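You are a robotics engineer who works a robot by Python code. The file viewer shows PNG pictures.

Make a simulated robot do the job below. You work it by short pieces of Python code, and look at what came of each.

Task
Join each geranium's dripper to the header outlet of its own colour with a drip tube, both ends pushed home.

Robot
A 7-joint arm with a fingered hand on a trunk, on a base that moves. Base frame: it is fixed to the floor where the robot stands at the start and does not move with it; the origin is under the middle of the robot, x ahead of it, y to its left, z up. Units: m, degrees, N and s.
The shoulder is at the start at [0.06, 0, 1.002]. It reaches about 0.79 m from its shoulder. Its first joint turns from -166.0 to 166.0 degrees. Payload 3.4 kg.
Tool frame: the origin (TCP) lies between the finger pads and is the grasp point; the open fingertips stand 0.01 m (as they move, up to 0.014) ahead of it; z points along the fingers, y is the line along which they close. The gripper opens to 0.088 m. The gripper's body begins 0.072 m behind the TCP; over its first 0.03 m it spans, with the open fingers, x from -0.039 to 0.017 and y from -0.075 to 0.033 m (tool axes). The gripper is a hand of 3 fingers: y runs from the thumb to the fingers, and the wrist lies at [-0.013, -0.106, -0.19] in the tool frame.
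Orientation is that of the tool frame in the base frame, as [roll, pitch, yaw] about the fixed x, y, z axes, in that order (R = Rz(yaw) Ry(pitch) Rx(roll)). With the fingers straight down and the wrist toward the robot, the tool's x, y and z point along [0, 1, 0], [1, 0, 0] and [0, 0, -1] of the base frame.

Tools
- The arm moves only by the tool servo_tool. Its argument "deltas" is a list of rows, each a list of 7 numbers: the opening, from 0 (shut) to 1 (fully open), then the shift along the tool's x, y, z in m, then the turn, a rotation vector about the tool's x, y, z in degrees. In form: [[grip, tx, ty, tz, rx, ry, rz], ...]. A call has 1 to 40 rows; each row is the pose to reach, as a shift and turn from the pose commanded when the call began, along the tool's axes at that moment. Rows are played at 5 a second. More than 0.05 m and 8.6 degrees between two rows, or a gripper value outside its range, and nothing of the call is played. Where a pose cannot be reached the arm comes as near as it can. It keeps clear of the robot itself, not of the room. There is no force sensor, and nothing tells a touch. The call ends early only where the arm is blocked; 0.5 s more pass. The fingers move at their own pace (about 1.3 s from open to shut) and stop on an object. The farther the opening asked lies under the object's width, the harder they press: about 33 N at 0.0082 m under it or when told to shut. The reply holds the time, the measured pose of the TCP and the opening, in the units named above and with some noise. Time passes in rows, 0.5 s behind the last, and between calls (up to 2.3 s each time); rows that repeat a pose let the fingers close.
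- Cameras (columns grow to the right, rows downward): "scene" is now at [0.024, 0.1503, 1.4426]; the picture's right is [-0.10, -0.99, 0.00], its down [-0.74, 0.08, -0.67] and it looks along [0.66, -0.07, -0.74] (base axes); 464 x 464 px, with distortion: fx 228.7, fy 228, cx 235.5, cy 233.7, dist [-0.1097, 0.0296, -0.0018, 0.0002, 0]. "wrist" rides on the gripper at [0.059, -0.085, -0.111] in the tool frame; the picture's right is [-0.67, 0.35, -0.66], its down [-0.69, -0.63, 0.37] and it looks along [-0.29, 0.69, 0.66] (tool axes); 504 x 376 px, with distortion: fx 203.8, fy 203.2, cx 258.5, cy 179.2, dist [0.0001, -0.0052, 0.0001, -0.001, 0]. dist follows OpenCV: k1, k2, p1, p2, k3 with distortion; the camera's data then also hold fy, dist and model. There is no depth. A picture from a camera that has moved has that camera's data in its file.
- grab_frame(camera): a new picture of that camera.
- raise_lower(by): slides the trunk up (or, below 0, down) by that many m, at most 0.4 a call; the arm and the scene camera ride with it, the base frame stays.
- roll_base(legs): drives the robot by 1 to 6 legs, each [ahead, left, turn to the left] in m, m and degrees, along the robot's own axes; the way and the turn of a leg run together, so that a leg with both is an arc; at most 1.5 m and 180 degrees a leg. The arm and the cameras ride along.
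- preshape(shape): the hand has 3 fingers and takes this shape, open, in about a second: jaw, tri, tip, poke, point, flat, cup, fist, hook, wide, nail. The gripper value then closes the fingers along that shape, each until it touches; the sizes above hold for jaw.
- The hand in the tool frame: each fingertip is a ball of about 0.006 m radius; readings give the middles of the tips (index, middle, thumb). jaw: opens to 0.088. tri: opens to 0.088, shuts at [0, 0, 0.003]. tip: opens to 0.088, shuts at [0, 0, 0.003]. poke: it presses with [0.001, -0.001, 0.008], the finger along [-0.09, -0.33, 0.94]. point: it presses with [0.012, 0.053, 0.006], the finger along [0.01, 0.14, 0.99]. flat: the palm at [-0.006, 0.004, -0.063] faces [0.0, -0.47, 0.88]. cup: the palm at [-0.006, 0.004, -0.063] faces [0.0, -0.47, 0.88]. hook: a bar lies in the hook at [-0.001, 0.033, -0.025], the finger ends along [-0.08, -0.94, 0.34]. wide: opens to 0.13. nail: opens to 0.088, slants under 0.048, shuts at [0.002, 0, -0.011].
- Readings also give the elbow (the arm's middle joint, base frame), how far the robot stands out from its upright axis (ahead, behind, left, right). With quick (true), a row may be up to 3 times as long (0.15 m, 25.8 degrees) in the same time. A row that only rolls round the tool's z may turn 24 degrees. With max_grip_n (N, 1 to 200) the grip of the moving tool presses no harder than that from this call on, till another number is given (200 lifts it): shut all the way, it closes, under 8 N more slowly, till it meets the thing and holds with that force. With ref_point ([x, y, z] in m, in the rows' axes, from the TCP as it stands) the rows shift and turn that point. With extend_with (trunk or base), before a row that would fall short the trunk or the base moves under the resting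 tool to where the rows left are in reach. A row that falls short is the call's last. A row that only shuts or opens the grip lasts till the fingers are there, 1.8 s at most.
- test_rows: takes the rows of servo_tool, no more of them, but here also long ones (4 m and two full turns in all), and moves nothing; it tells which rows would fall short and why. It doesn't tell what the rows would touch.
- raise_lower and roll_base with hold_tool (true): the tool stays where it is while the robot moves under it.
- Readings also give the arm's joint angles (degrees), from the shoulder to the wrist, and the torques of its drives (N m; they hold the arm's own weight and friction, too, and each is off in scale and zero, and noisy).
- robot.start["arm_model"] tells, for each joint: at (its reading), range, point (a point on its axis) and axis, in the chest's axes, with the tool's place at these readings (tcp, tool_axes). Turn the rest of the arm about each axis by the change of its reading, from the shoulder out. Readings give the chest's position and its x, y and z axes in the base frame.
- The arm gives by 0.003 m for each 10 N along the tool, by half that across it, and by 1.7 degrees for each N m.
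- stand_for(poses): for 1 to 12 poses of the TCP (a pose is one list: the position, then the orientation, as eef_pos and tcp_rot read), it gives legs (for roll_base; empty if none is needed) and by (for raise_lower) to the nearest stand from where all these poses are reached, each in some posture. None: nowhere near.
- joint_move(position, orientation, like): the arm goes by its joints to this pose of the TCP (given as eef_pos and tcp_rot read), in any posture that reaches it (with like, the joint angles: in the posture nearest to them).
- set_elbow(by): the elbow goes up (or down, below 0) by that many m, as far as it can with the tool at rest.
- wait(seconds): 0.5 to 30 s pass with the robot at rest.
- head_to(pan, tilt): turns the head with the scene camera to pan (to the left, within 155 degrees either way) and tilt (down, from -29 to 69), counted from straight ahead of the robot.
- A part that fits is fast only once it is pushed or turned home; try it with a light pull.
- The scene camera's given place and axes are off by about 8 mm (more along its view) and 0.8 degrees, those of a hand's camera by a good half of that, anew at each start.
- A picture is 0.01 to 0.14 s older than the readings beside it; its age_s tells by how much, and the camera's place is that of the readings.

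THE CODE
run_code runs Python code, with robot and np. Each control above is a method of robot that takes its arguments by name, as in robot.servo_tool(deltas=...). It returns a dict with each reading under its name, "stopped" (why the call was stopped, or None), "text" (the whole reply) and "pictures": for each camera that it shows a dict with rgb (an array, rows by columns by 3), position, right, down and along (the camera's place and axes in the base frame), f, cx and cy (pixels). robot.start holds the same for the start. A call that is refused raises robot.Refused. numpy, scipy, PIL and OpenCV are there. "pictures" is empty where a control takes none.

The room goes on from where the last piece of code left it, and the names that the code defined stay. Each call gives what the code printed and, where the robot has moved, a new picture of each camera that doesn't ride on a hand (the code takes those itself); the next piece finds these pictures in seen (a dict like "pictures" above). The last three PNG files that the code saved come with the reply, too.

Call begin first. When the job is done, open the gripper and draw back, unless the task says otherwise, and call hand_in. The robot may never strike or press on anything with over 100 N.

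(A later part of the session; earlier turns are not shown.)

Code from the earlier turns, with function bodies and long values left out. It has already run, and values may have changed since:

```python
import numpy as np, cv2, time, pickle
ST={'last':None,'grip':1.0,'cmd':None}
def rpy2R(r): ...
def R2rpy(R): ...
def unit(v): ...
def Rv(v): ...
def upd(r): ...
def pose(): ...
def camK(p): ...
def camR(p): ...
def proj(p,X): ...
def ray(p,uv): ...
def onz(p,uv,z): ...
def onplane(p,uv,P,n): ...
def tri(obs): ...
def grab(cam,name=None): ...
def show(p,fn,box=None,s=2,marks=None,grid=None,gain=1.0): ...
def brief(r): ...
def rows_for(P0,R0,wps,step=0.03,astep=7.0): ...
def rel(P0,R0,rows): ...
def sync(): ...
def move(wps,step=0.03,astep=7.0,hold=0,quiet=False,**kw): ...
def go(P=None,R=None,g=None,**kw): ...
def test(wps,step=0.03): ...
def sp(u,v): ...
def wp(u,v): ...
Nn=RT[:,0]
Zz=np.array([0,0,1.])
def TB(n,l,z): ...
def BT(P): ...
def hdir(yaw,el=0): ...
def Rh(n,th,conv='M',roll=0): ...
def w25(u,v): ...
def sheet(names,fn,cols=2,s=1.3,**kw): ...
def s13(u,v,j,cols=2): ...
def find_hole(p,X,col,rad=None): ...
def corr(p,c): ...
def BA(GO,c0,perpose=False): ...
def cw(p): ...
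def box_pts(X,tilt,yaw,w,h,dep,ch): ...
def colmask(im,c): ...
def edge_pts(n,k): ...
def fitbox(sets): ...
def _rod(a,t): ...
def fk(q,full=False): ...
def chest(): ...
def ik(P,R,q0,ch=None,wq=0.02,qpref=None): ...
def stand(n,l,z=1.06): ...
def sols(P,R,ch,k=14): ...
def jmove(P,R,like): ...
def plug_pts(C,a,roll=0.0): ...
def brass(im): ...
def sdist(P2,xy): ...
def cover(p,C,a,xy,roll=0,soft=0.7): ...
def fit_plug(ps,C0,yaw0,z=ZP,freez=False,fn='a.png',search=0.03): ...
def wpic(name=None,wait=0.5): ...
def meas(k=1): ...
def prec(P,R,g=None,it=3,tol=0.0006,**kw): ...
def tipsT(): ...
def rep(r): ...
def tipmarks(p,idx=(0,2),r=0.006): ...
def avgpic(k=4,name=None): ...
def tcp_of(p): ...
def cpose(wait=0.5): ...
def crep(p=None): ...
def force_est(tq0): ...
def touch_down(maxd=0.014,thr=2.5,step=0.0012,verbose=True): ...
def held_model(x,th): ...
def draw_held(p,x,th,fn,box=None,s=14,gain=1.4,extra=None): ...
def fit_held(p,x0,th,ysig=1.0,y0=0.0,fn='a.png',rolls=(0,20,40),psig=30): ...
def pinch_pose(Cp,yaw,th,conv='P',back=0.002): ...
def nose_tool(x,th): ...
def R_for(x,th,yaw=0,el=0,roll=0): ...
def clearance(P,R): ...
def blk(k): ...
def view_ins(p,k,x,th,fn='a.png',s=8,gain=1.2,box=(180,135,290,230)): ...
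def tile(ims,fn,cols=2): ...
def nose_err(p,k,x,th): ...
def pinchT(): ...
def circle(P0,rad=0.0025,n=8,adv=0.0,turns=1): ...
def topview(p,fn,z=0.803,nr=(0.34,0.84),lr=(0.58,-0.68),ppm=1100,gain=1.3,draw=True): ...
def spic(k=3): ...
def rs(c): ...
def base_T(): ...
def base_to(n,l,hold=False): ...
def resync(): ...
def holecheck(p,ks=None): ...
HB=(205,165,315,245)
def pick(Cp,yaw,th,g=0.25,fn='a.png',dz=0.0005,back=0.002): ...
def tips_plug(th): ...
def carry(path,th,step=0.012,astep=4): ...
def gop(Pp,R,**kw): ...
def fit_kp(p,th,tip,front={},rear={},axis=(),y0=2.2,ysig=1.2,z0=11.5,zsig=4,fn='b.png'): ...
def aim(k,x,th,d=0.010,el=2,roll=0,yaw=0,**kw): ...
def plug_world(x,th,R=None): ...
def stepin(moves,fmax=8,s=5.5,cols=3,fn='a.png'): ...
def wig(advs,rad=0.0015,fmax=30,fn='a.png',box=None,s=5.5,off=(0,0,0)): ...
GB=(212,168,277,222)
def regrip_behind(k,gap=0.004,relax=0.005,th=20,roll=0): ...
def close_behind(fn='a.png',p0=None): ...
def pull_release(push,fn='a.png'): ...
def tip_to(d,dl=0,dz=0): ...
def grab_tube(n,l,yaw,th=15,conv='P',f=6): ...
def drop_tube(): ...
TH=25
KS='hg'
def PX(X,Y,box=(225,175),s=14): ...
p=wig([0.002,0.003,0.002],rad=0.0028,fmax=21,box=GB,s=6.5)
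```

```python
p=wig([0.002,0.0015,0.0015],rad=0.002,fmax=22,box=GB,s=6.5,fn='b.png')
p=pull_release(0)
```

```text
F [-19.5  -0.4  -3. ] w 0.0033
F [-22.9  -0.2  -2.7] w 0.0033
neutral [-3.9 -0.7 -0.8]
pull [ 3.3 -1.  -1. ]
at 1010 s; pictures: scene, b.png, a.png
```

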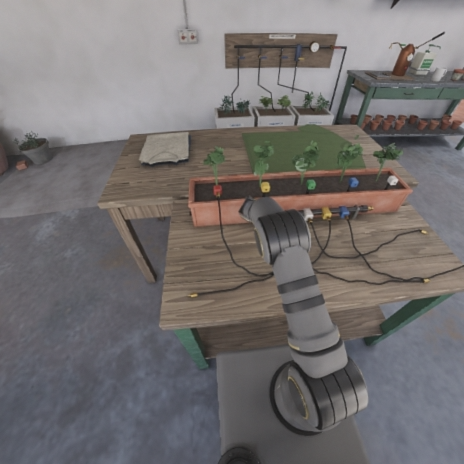

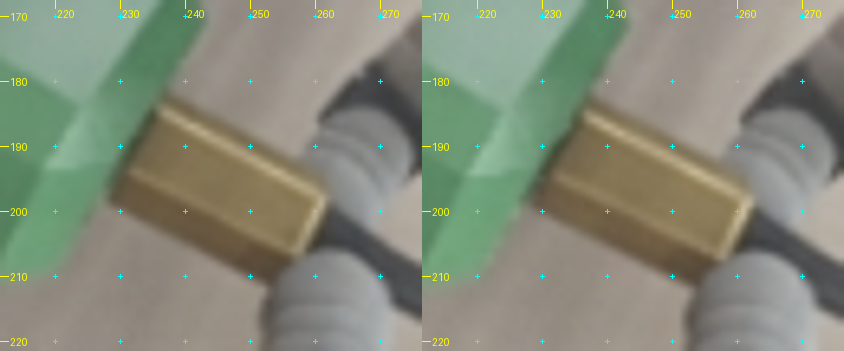

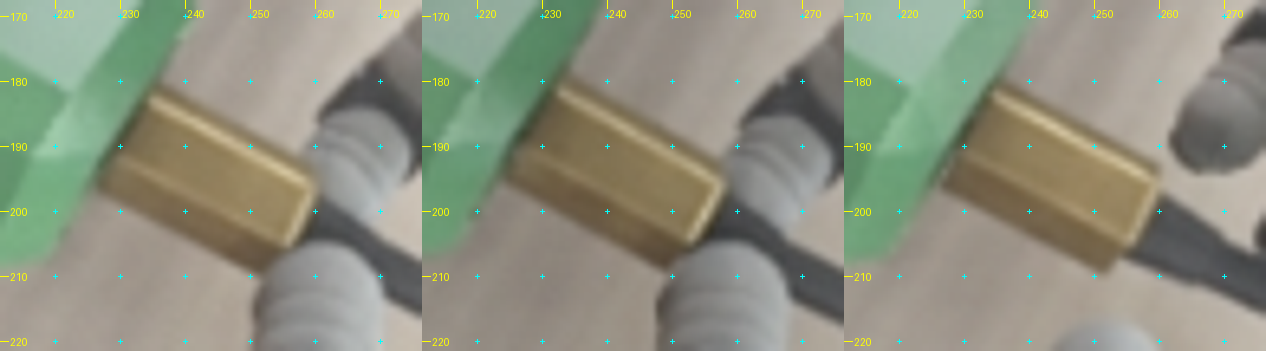

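```python
go(ST['cmd'][0]+Zz*0.03-Nn*0.012,step=0.006,quiet=True); go(ST['cmd'][0]+Zz*0.04-Nn*0.05,step=0.012,quiet=True); p=wpic(); show(p,'b.png',s=2)
go(TB(0.56,0.13,0.96),Rh(hdir(10),TH,'P'),0.25,step=0.02)
base_to(-0.02,0.42)
ps_=spic(); topview(ps_,'a.png'); print(BT(pose()[0]))
```

```text
t 1015.3 P [0.5358 0.2082 0.9599] rpy [-180.0, -25.2, 18.2] err mm [ 0.1 -0.3 -0.1] deg [ 0.1 -0.2 -0. ] w 0.0223 q [-22.0, 3.5, -13.0, 130.4, 116.1, -40.6, -33.5]
base (array([-0.0214,  0.419 ]), -0.29999999999999893) None q [-22.0, 3.5, -13.0, 130.3, 116.2, -40.7, -33.6]
[0.4391 0.3744 0.9589]
at 1018 s; pictures: scene, b.png, a.png
```

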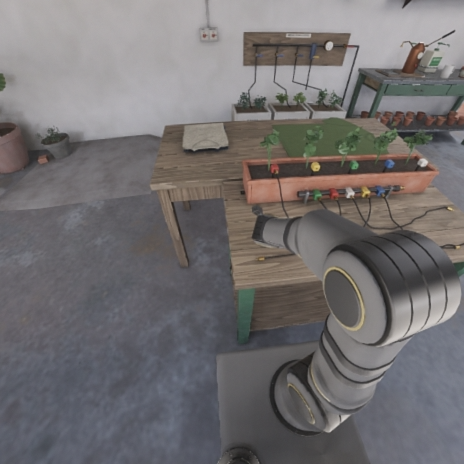

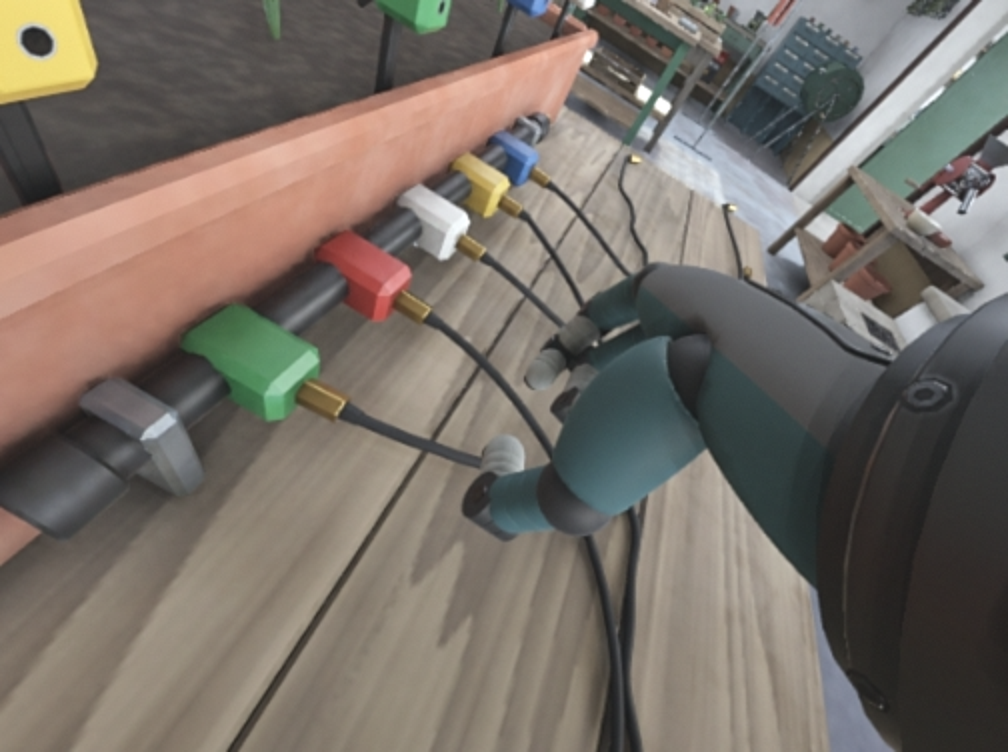

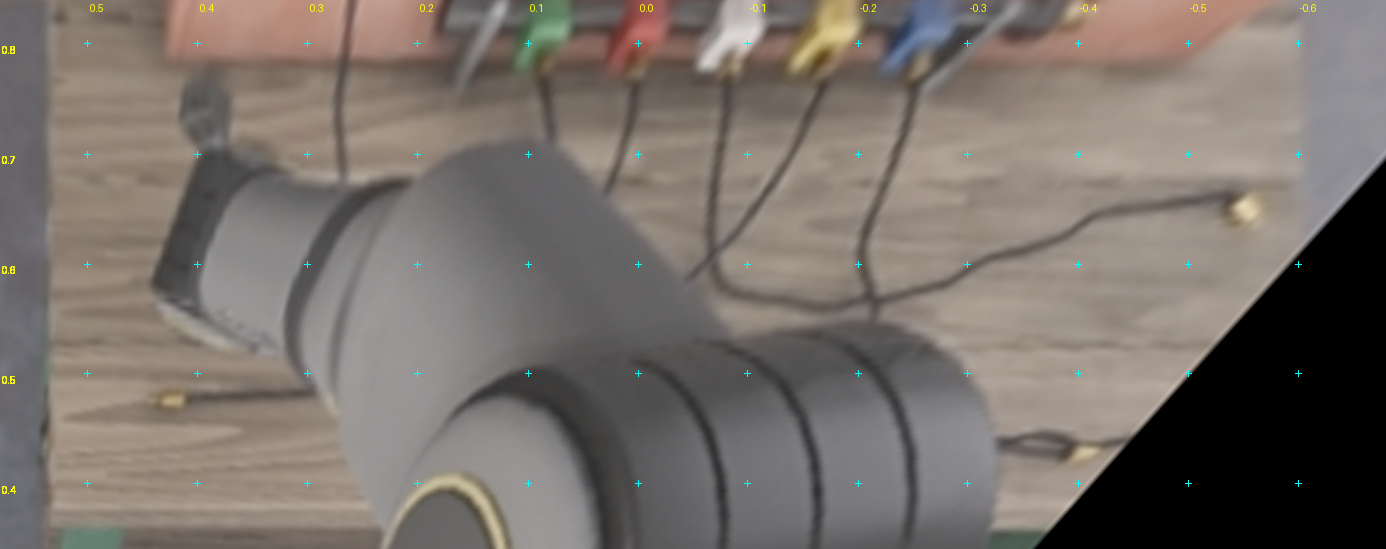

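```python
Cp=TB(0.478,0.425,0.8055); yaw=92
jmove(Cp-hdir(yaw)*0.035+Zz*0.09,Rh(hdir(yaw),TH,'P'),[-8,25,-28,125,105,38,-92])
r=go(Cp-hdir(yaw)*0.035+Zz*0.04,Rh(hdir(yaw),TH,'P'),0.25,step=0.012)
p=wpic(); Cp,yaw=fit_plug(p,Cp,yaw,fn='a.png',search=0.02); show(p,'b.png',s=2)
```

```text
ik [ -8.  28. -31. 117.  88.  44. -81.] 0.00036910926592644493
{'t': 1019.9, 'eef_pos': [0.4187, 0.4534, 0.896], 'tcp_rot': [-179.9, -24.8, 100.0], 'width': 0.0223, 'stopped': None, 'joint angles': [-6.3, 27.2, -28.7, 116.4, 86.6, 43.0, -80.7]}
err [ 0.  -1.   0.5] [-0.2  0.1 -0.2]
t 1021.5 P [0.4186 0.4548 0.8461] rpy [-179.8, -24.9, 99.8] err mm [-0.1  0.4  0.6] deg [-0.1  0.2 -0.3] w 0.0223 q [-3.2, 35.5, -25.1, 115.4, 96.8, 43.4, -91.2]
plug [0.4805 0.4253 0.8055] yaw 93.7 cost 6.4
at 1022 s; pictures: scene, a.png, b.png
```

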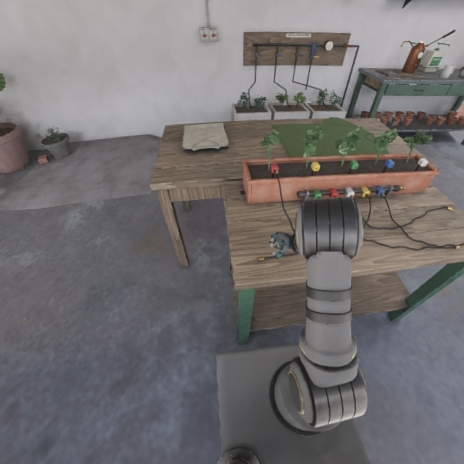

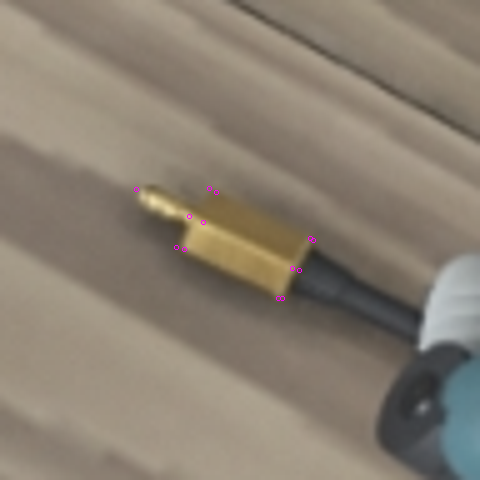

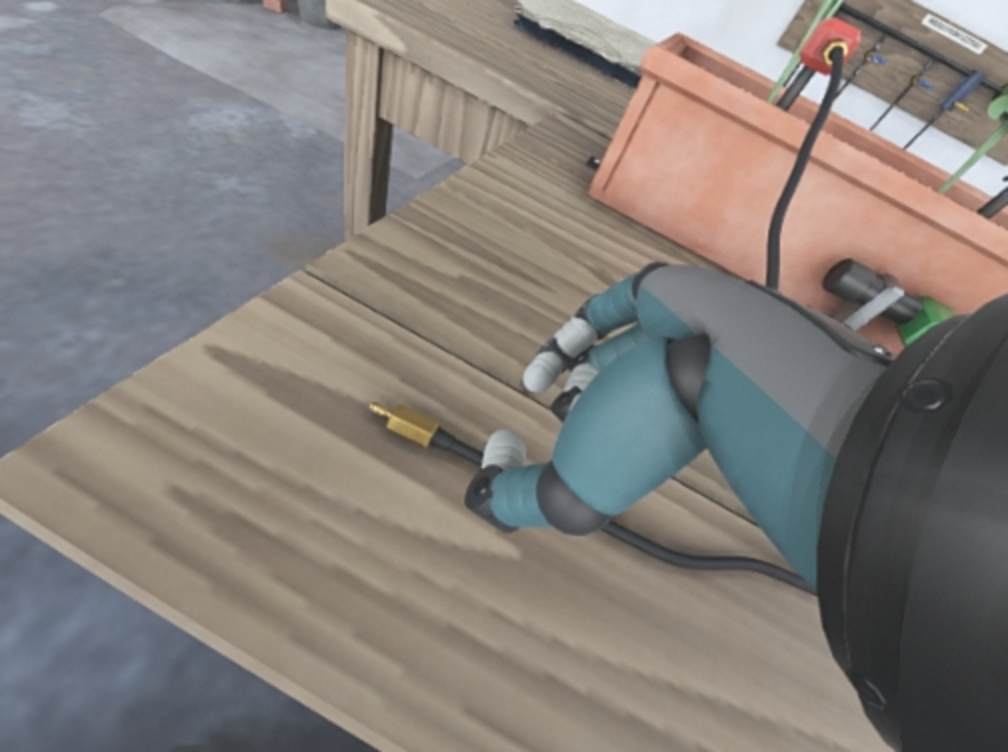

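```python
p=pick(Cp,yaw,TH,g=0.25,back=0.003,dz=0.001); tips_plug(TH)
```

```text
cmd [481.5 425.2 800.7] cam-cmd [ 0.4 -0.4  0.6] [0.02 0.06 0.03] read-cmd [-0.1  0.8 -0.7] w 0.0223 tq [0.78, -11.5, -1.33, -4.11, 0.29, 0.4, -0.02]
cmd [481.5 425.2 795.7] cam-cmd [ 0.6 -1.2 -0.2] [-0.13  0.12  0.08] read-cmd [1.  0.  1.4] w 0.0222 tq [1.09, -10.95, -1.41, -3.71, 0.22, 0.31, -0.09]
[481.5 425.2 795.7] [482.5 425.2 797.1] [[499.9, 423.8, 808.0], [465.4, 420.7, 808.0]] [[2.3, 17.3, -11.0], [1.6, -17.4, -11.3]] 0.0222 [-10.95, -3.71]
F [0.5 0.3 0.7]
[481.5 425.2 795.7] [482.4 424.8 796.7] [[491.9, 422.8, 806.4], [470.0, 420.6, 807.5]] [[1.7, 9.3, -9.9], [1.4, -12.7, -11.2]] 0.0094 [-11.68, -3.49]
[481.5 425.2 798.7] [480.3 425.7 799.8] [[489.9, 424.7, 810.6], [467.9, 421.5, 810.6]] [[3.0, 9.4, -10.5], [1.4, -12.7, -11.2]] 0.0094 [-12.7, -3.89]
tips (nose,left,up) [[-1.7, -9.4, 10.8], [-3.5, 12.7, 10.7]] mid [-2.6  1.6 10.8]
at 1029 s; pictures: scene, a.png, c.png
```

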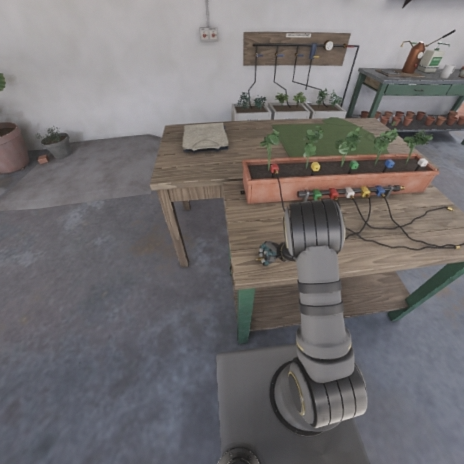

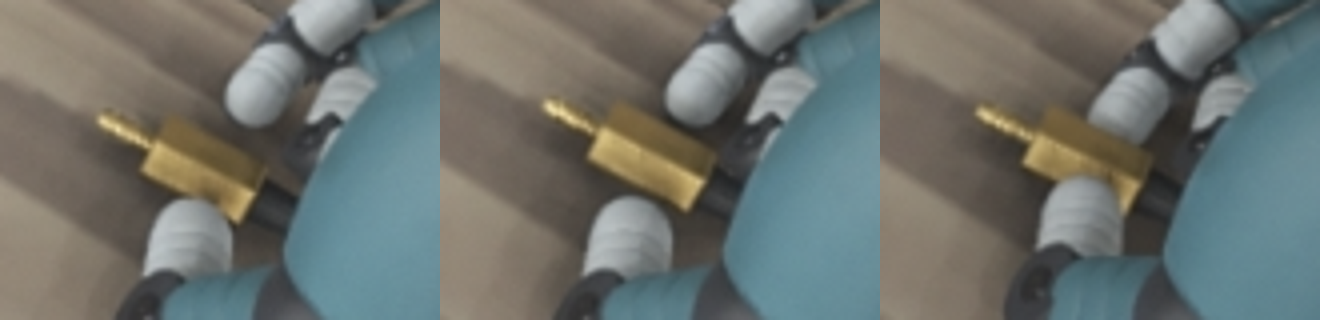

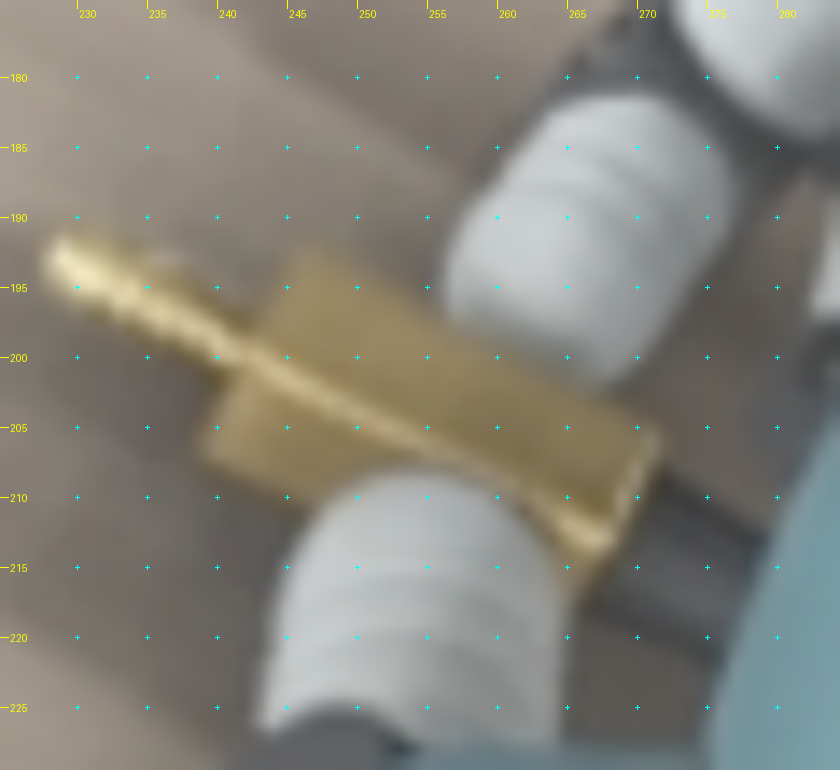

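```python
r=go(g=0.0,hold=3,quiet=True,max_grip_n=12); print(r['width'])
r=go(g=0.0,hold=3,quiet=True,max_grip_n=17); print(r['width'])
ps=[wpic(wait=0)]+carry([(0.478,0.405,0.82,90),(0.48,0.34,0.835,78),(0.50,0.27,0.85,60),(0.54,0.20,0.865,38),(0.60,0.15,0.875,16)],TH)
tile([show(q,None,box=HB,s=4) for q in ps],'a.png',cols=3); show(ps[-1],'b.png',s=2)
```

```text
0.0078
0.0066
(0.478, 0.405, 0.82, 90) 0.0065 [ -4.  38. -22. 117. 106.  41. -98.]
(0.48, 0.34, 0.835, 78) 0.0065 [  1.  36. -26. 118. 107.  40. -93.]
(0.5, 0.27, 0.85, 60) 0.0065 [  3.  36. -28. 113. 110.  32. -83.]
(0.54, 0.2, 0.865, 38) 0.0065 [  5.  41. -27. 102. 108.  16. -62.]
(0.6, 0.15, 0.875, 16) 0.0054 [-11.  63. -54.  79.  66.  22.  21.]
at 1040 s; pictures: scene, a.png, b.png
```

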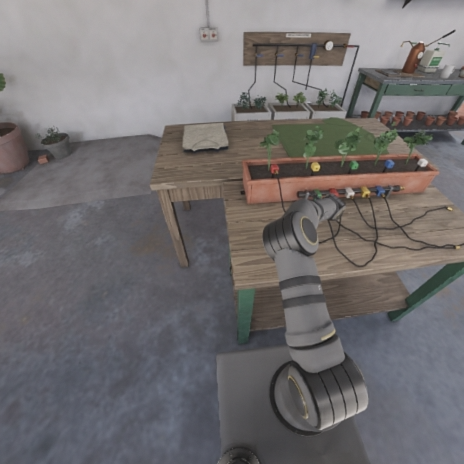

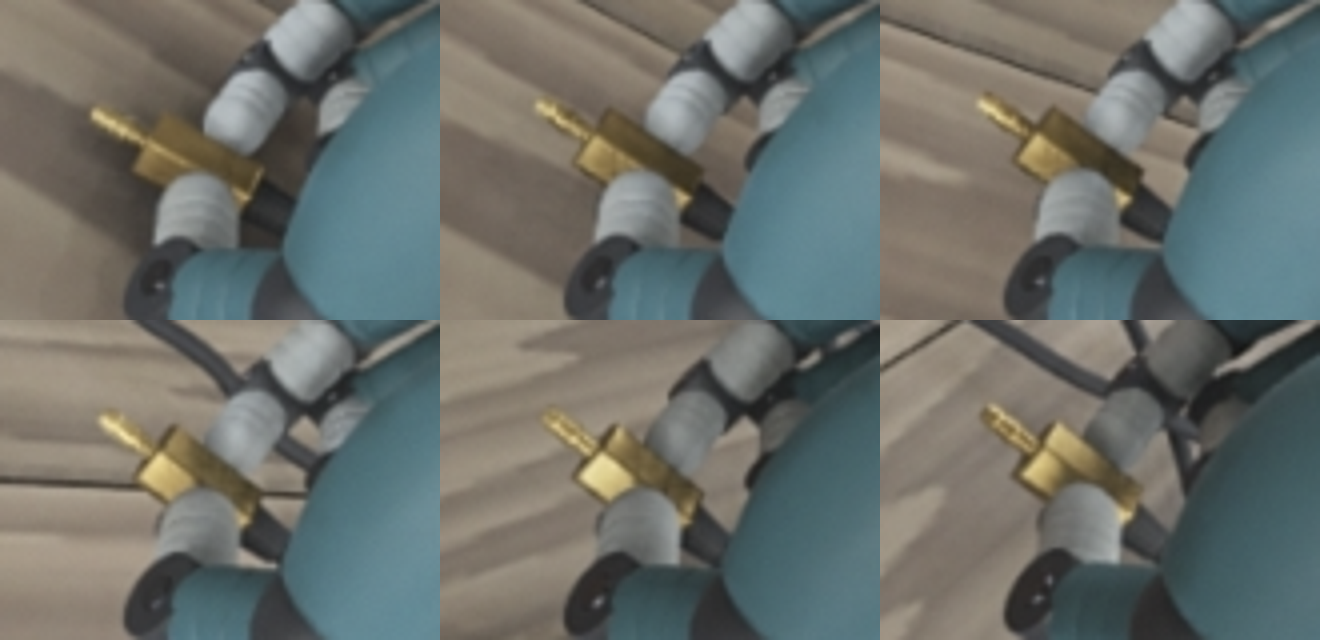

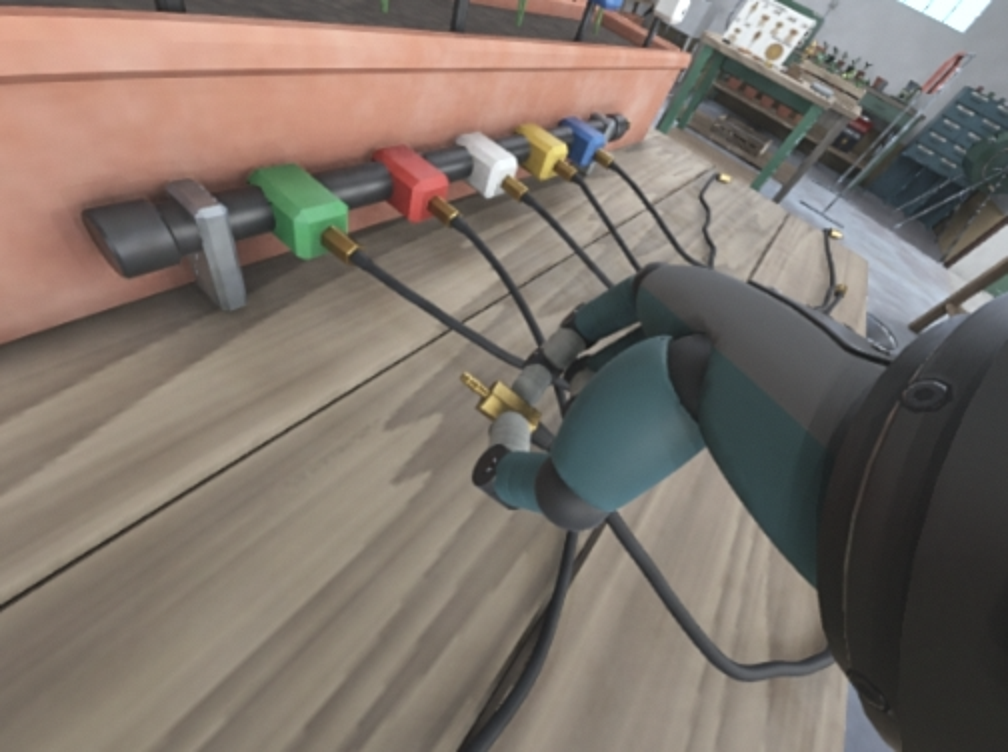

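```python
p0=avgpic(2); tips_plug(TH)
base_to(0.13,0.20,hold=True); print(ST['last']['width'])
p=avgpic(2); tips_plug(TH)
tile([show(q,None,box=(225,175,285,230),s=11,gain=1.5,grid=5) for q in (p0,p)],'a.png'); print(chest()[0],BT(pose()[0]))
```

```text
tips (nose,left,up) [[-1.7, -8.4, 9.8], [-1.9, 11.9, 12.3]] mid [-1.8  1.8 11. ]
base (array([0.1231, 0.1993]), -0.09999999999999964) None q [-72.7, 49.4, -72.4, 132.5, 68.0, 8.8, 35.3]
0.0063
tips (nose,left,up) [[-1.7, -8.4, 9.8], [-1.9, 11.9, 12.3]] mid [-1.8  1.8 11. ]
[0.0954 0.2135 1.0585] [0.5978 0.147  0.8765]
at 1046 s; pictures: scene, a.png
```

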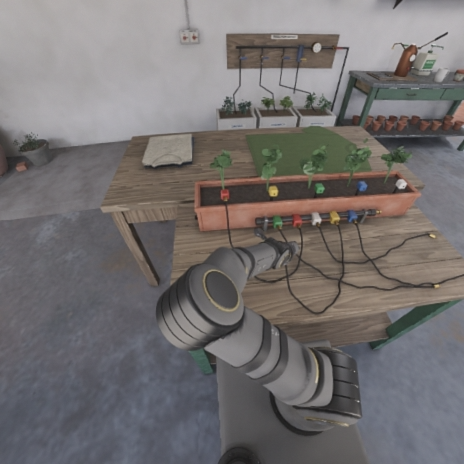

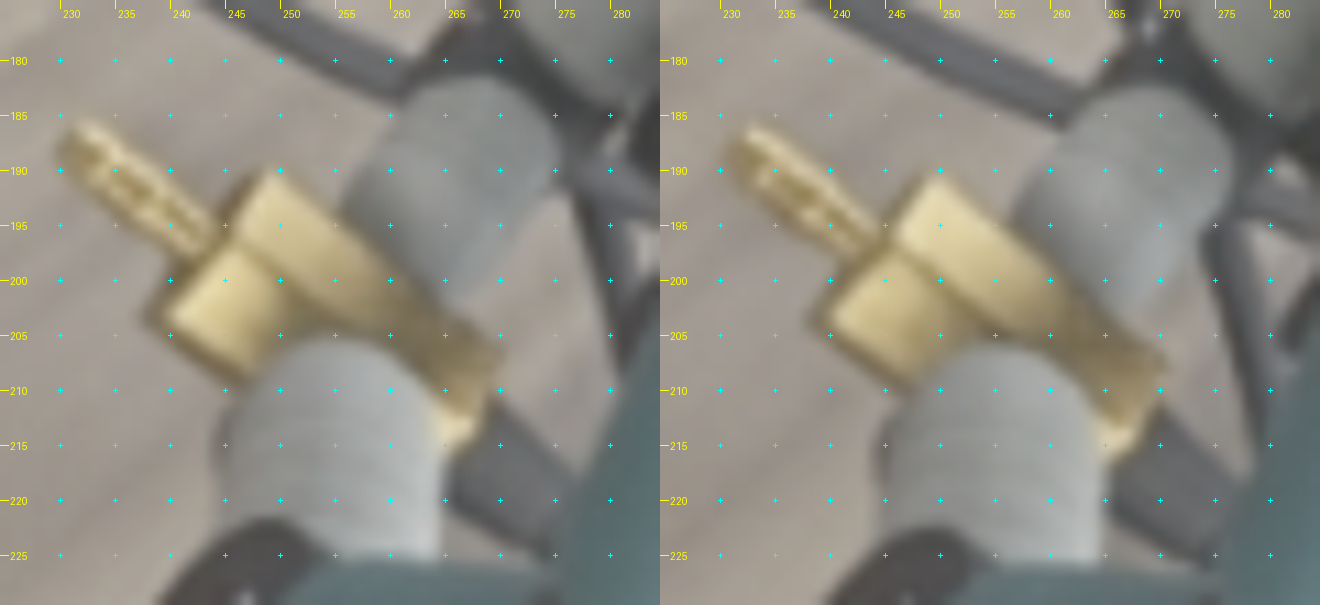

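```python
r=upd(robot.raise_lower(by=0.04,hold_tool=True)); resync(); print(r['joint angles'],r['width'],BT(np.array(r['elbow'])) if 'elbow' in r else r.keys())
ps=carry([(0.64,0.142,0.895,8),(0.68,0.139,0.925,3),(0.725,0.139,0.96,0)],TH)
p=avgpic(3); holecheck(p,['dy']); tips_plug(TH); print(BT(np.array(ST['last']['elbow'])) if 'elbow' in r else '')
show(p,'b.png',s=2); show(p,'c.png',box=(225,175,285,230),s=14,gain=1.5,grid=5)
```

```text
[-58.2, 42.5, -54.5, 131.5, 69.6, -5.2, 30.9] 0.0064 [0.3101 0.341  1.2731]
(0.64, 0.142, 0.895, 8) 0.0055 [-69.  72. -74. 118.  70.  25.  53.]
(0.68, 0.139, 0.925, 3) 0.0061 [-64.  78. -81. 106.  61.  38.  66.]
(0.725, 0.139, 0.96, 0) 0.0061 [-56.  80. -86.  91.  55.  48.  74.]
dy [ 0.6 -0.7]; 
tips (nose,left,up) [[-2.7, -7.2, 10.5], [-2.6, 12.1, 10.1]] mid [-2.6  2.4 10.3]
[0.3589 0.3891 1.1452]
at 1052 s; pictures: scene, b.png, c.png
```

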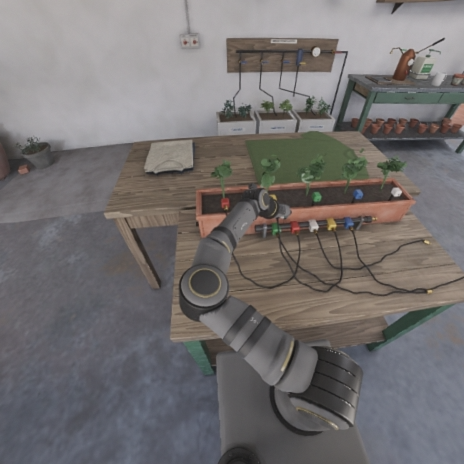

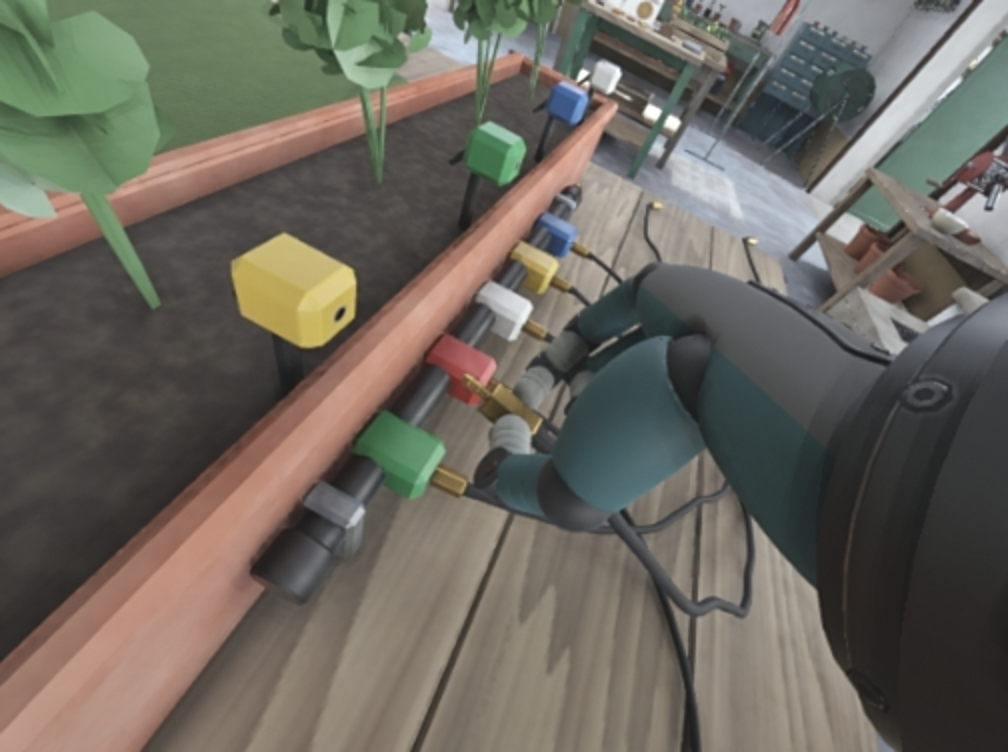

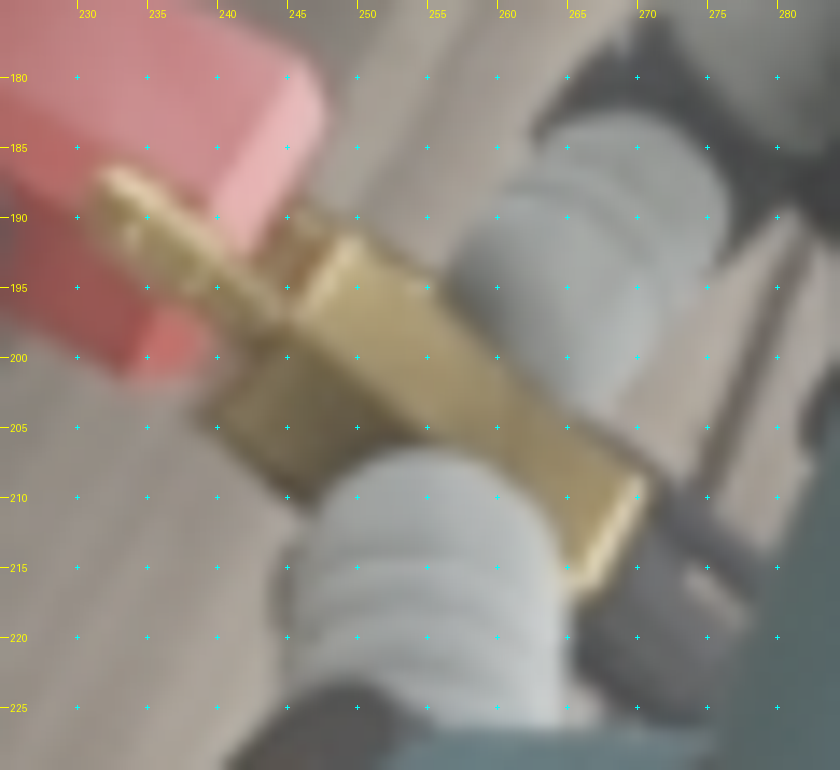

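```python
KS='dy'
go(TB(0.75,0.139,0.955),step=0.008,quiet=True); upd(robot.wait(seconds=0.5)); p=avgpic(3); holecheck(p,['dy']); tips_plug(TH); print(ST['last']['joint angles'])
show(p,'c.png',box=(225,175,285,230),s=14,gain=1.4,grid=5)
```

```text
dy [1.8 1.5]; 
tips (nose,left,up) [[-1.1, -7.8, 10.2], [-2.6, 12.1, 10.1]] mid [-1.9  2.2 10.2]
[-50.7, 82.6, -86.1, 82.2, 55.9, 50.5, 77.0]
at 1054 s; pictures: scene, c.png
```

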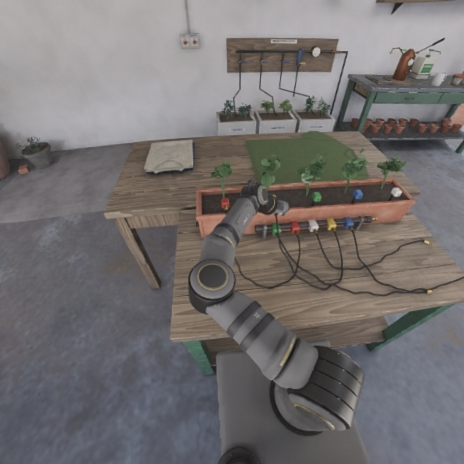

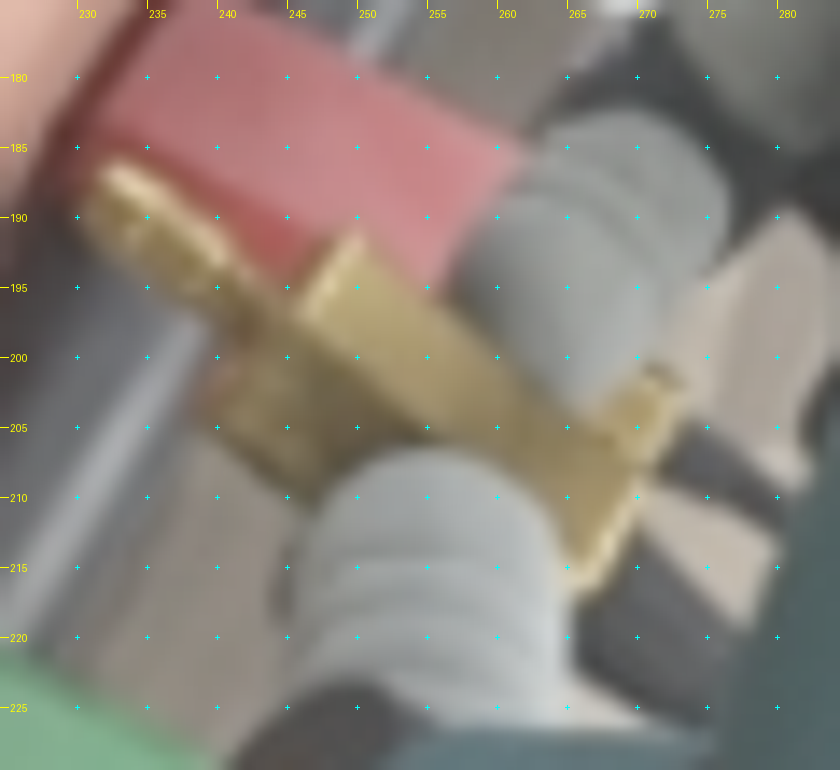

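```python
x=fit_kp(p,TH,tip=PX(90,180),front={0:PX(352,228),1:PX(293,318),2:PX(215,410),3:PX(198,413)},rear={0:PX(648,478),1:PX(588,592)},y0=1.9,z0=10.8,zsig=2,fn='b.png')
plug_world(x,TH)
```

```text
held [  1.    2.6   9.1  -2.7  15.4 -62.4] sd [0.2 0.7 0.9 2.  2.3 3.2] cost 7.6
plug yaw, pitch [-2.7 15.4] cmd nose err [-24.7   1.6  -0.1]
at 1054 s; pictures: b.png
```

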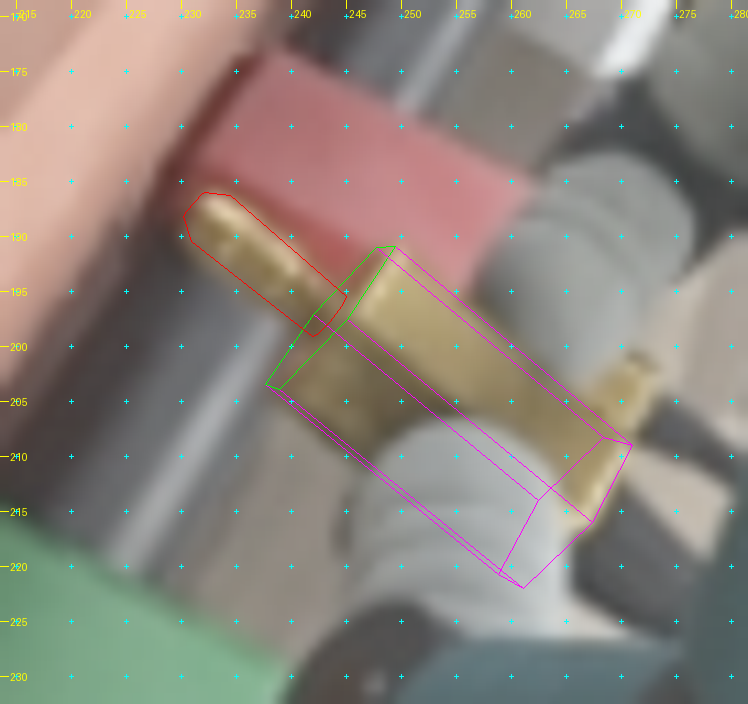

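```python
p=aim(KS,x,TH,el=8,d=0.008); plug_world(x,TH); tips_plug(TH)
show(p,'c.png',box=(225,175,285,230),s=14,gain=1.4,grid=5)
```

```text
{'cam': [0.8, 0.226, 1.082], 'wrist': [0.71, 0.239, 1.135], 'body': [0.774, 0.156, 1.044]}
cmd [765.1 136.3 957.9] cam-cmd [-1.1  0.7 -1.6] [0.01 0.14 0.19] read-cmd [ 0.6  0.3 -0.9] w 0.0062 tq [0.52, -14.33, -7.84, -0.79, -0.33, -0.39, 0.02]
nose err [-9.1  0.7 -1.7] [-42.9, 81.5, -85.4, 69.7, 52.0, 58.6, 75.0]
plug yaw, pitch [0. 8.] cmd nose err [-8.  0.  0.]
tips (nose,left,up) [[-1.1, -7.8, 10.2], [-2.6, 12.1, 10.1]] mid [-1.9  2.2 10.2]
at 1057 s; pictures: scene, a.png, c.png
```

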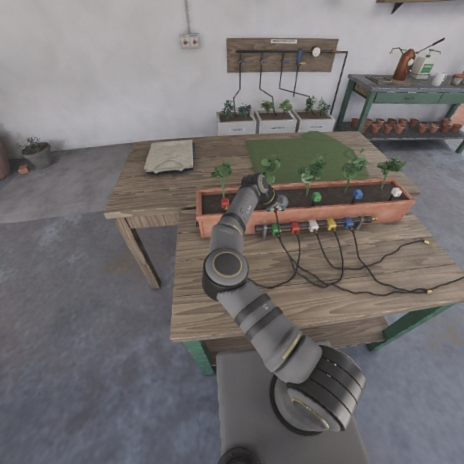

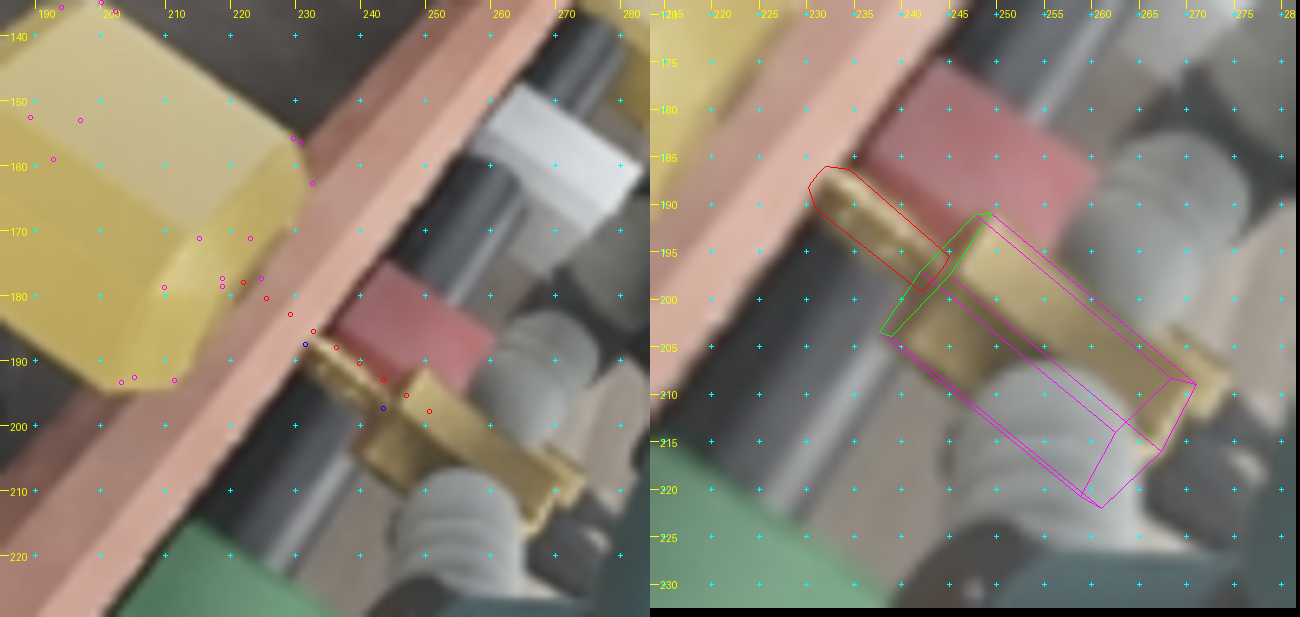

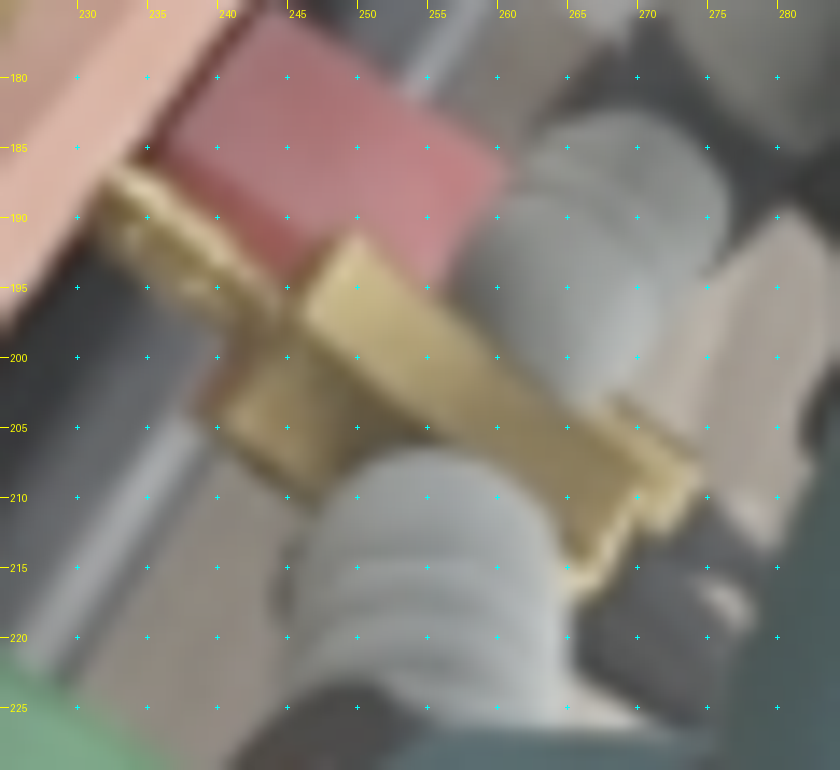

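```python
ST['tq0']=ST['last']['joint torques']
p=stepin([(5,-0.3,0.6),(2,0,0),(1.5,0,0),(1.5,0,0),(1.5,0,0.3),(1.5,0,0.4)],fmax=4)
```

```text
(5, -0.3, 0.6) nose [-3.  -1.4 -1.3] F [ 0.3 -0.1 -0.3] w 0.0062
(2, 0, 0) nose [-2.6 -0.5 -1.4] F [ 0.3 -0.3 -0.4] w 0.0062
(1.5, 0, 0) nose [-0.5  0.3 -1.1] F [ 0.3 -0.1 -0.3] w 0.0062
(1.5, 0, 0) nose [ 1.5 -0.8 -1.2] F [0.7 1.  0. ] w 0.0057
(1.5, 0, 0.3) nose [ 2.2 -0.8 -1.4] F [-1.1  0.2 -1.6] w 0.0057
(1.5, 0, 0.4) nose [ 2.7 -2.3 -0.8] F [-2.9  0.7 -1.5] w 0.0052
at 1065 s; pictures: scene, a.png
```

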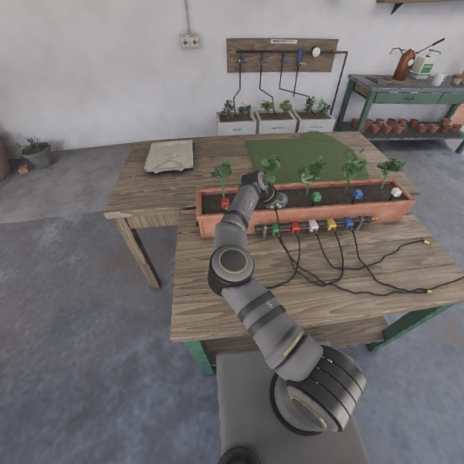

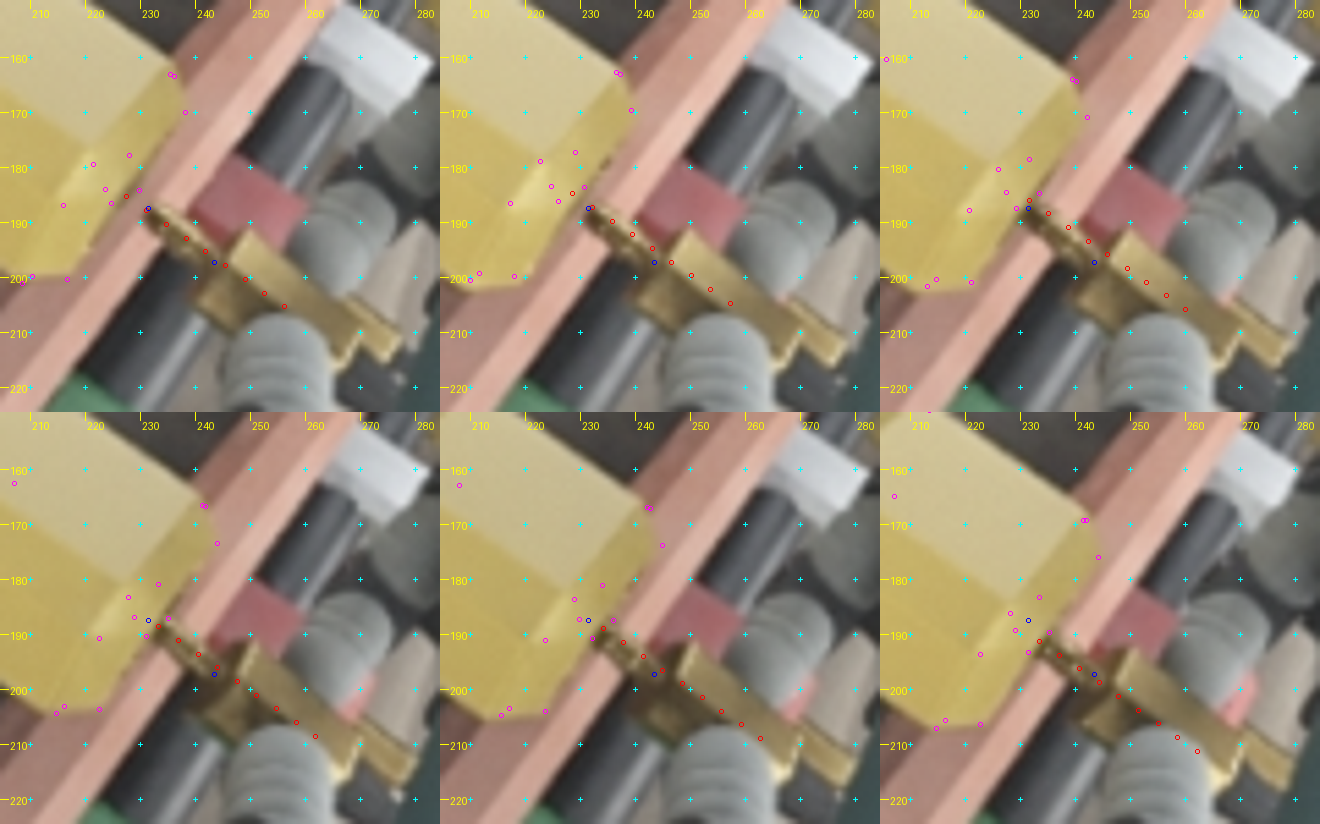

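```python
p=avgpic(3); crep(p); print(np.round(force_est(ST['tq0']),1))
view_ins(p,KS,x,TH,'a.png',s=13,box=(210,160,280,225),gain=1.3); show(p,'b.png',box=(210,160,280,225),s=13,gain=1.5)
```

```text
cmd [778.1 136.  959.2] cam-cmd [-2.4 -2.  -2.1] [-0.04  0.11  0.12] read-cmd [-0.1 -2.  -2.2] w 0.005 tq [0.73, -15.55, -8.53, -1.07, -0.32, -1.17, 0.15]
[-2.9  0.7 -1.5]
at 1065 s; pictures: a.png, b.png
```

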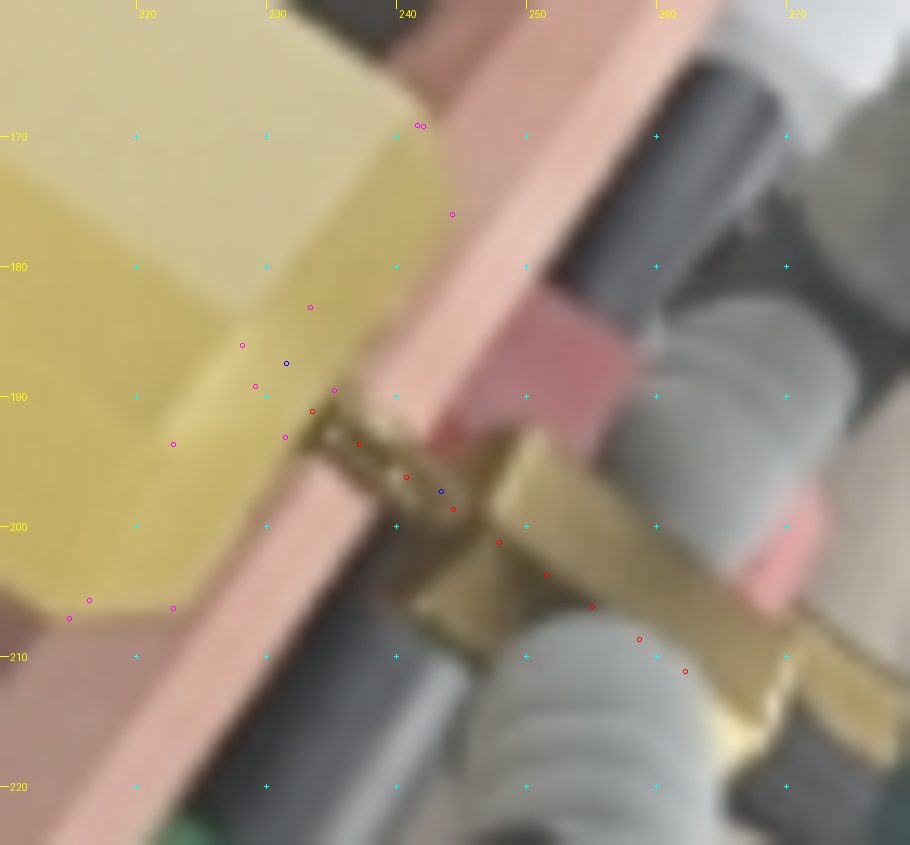

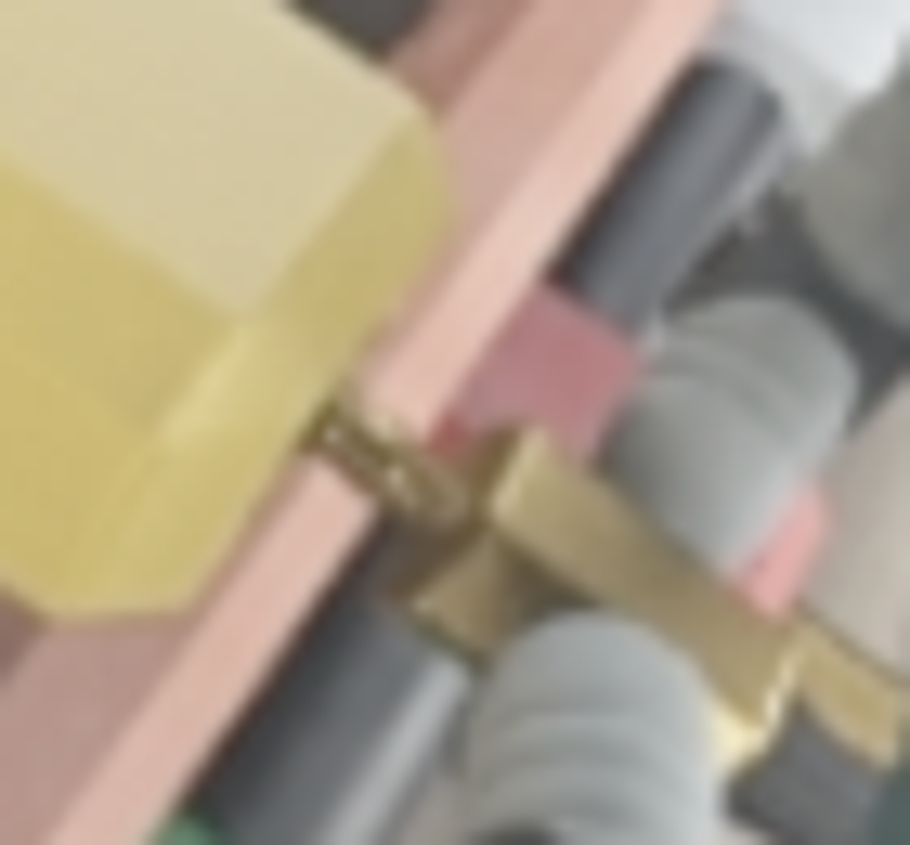

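```python
p=stepin([(0.5,1.5,1.5),(0.8,1.0,1.5),(1.2,0.5,1.0),(2,0,0.5),(2,0,0),(2,0,0)],fmax=8)
```

```text
(0.5, 1.5, 1.5) nose [3.2 0.4 1. ] F [-3.7 -1.1 -3.1] w 0.0049
(0.8, 1.0, 1.5) nose [ 2.6 -0.3  3. ] F [-4.5  0.3 -2.8] w 0.0048
(1.2, 0.5, 1.0) nose [4.4 0.7 3.3] F [-4.3 -0.1 -4.9] w 0.0049
(2, 0, 0.5) nose [6.  0.8 2.5] F [-7.1 -0.2 -5.2] w 0.0049
(2, 0, 0) nose [6.4 0.3 4.4] F [-9.8 -0.3 -4.7] w 0.0048
at 1070 s; pictures: scene, a.png
```

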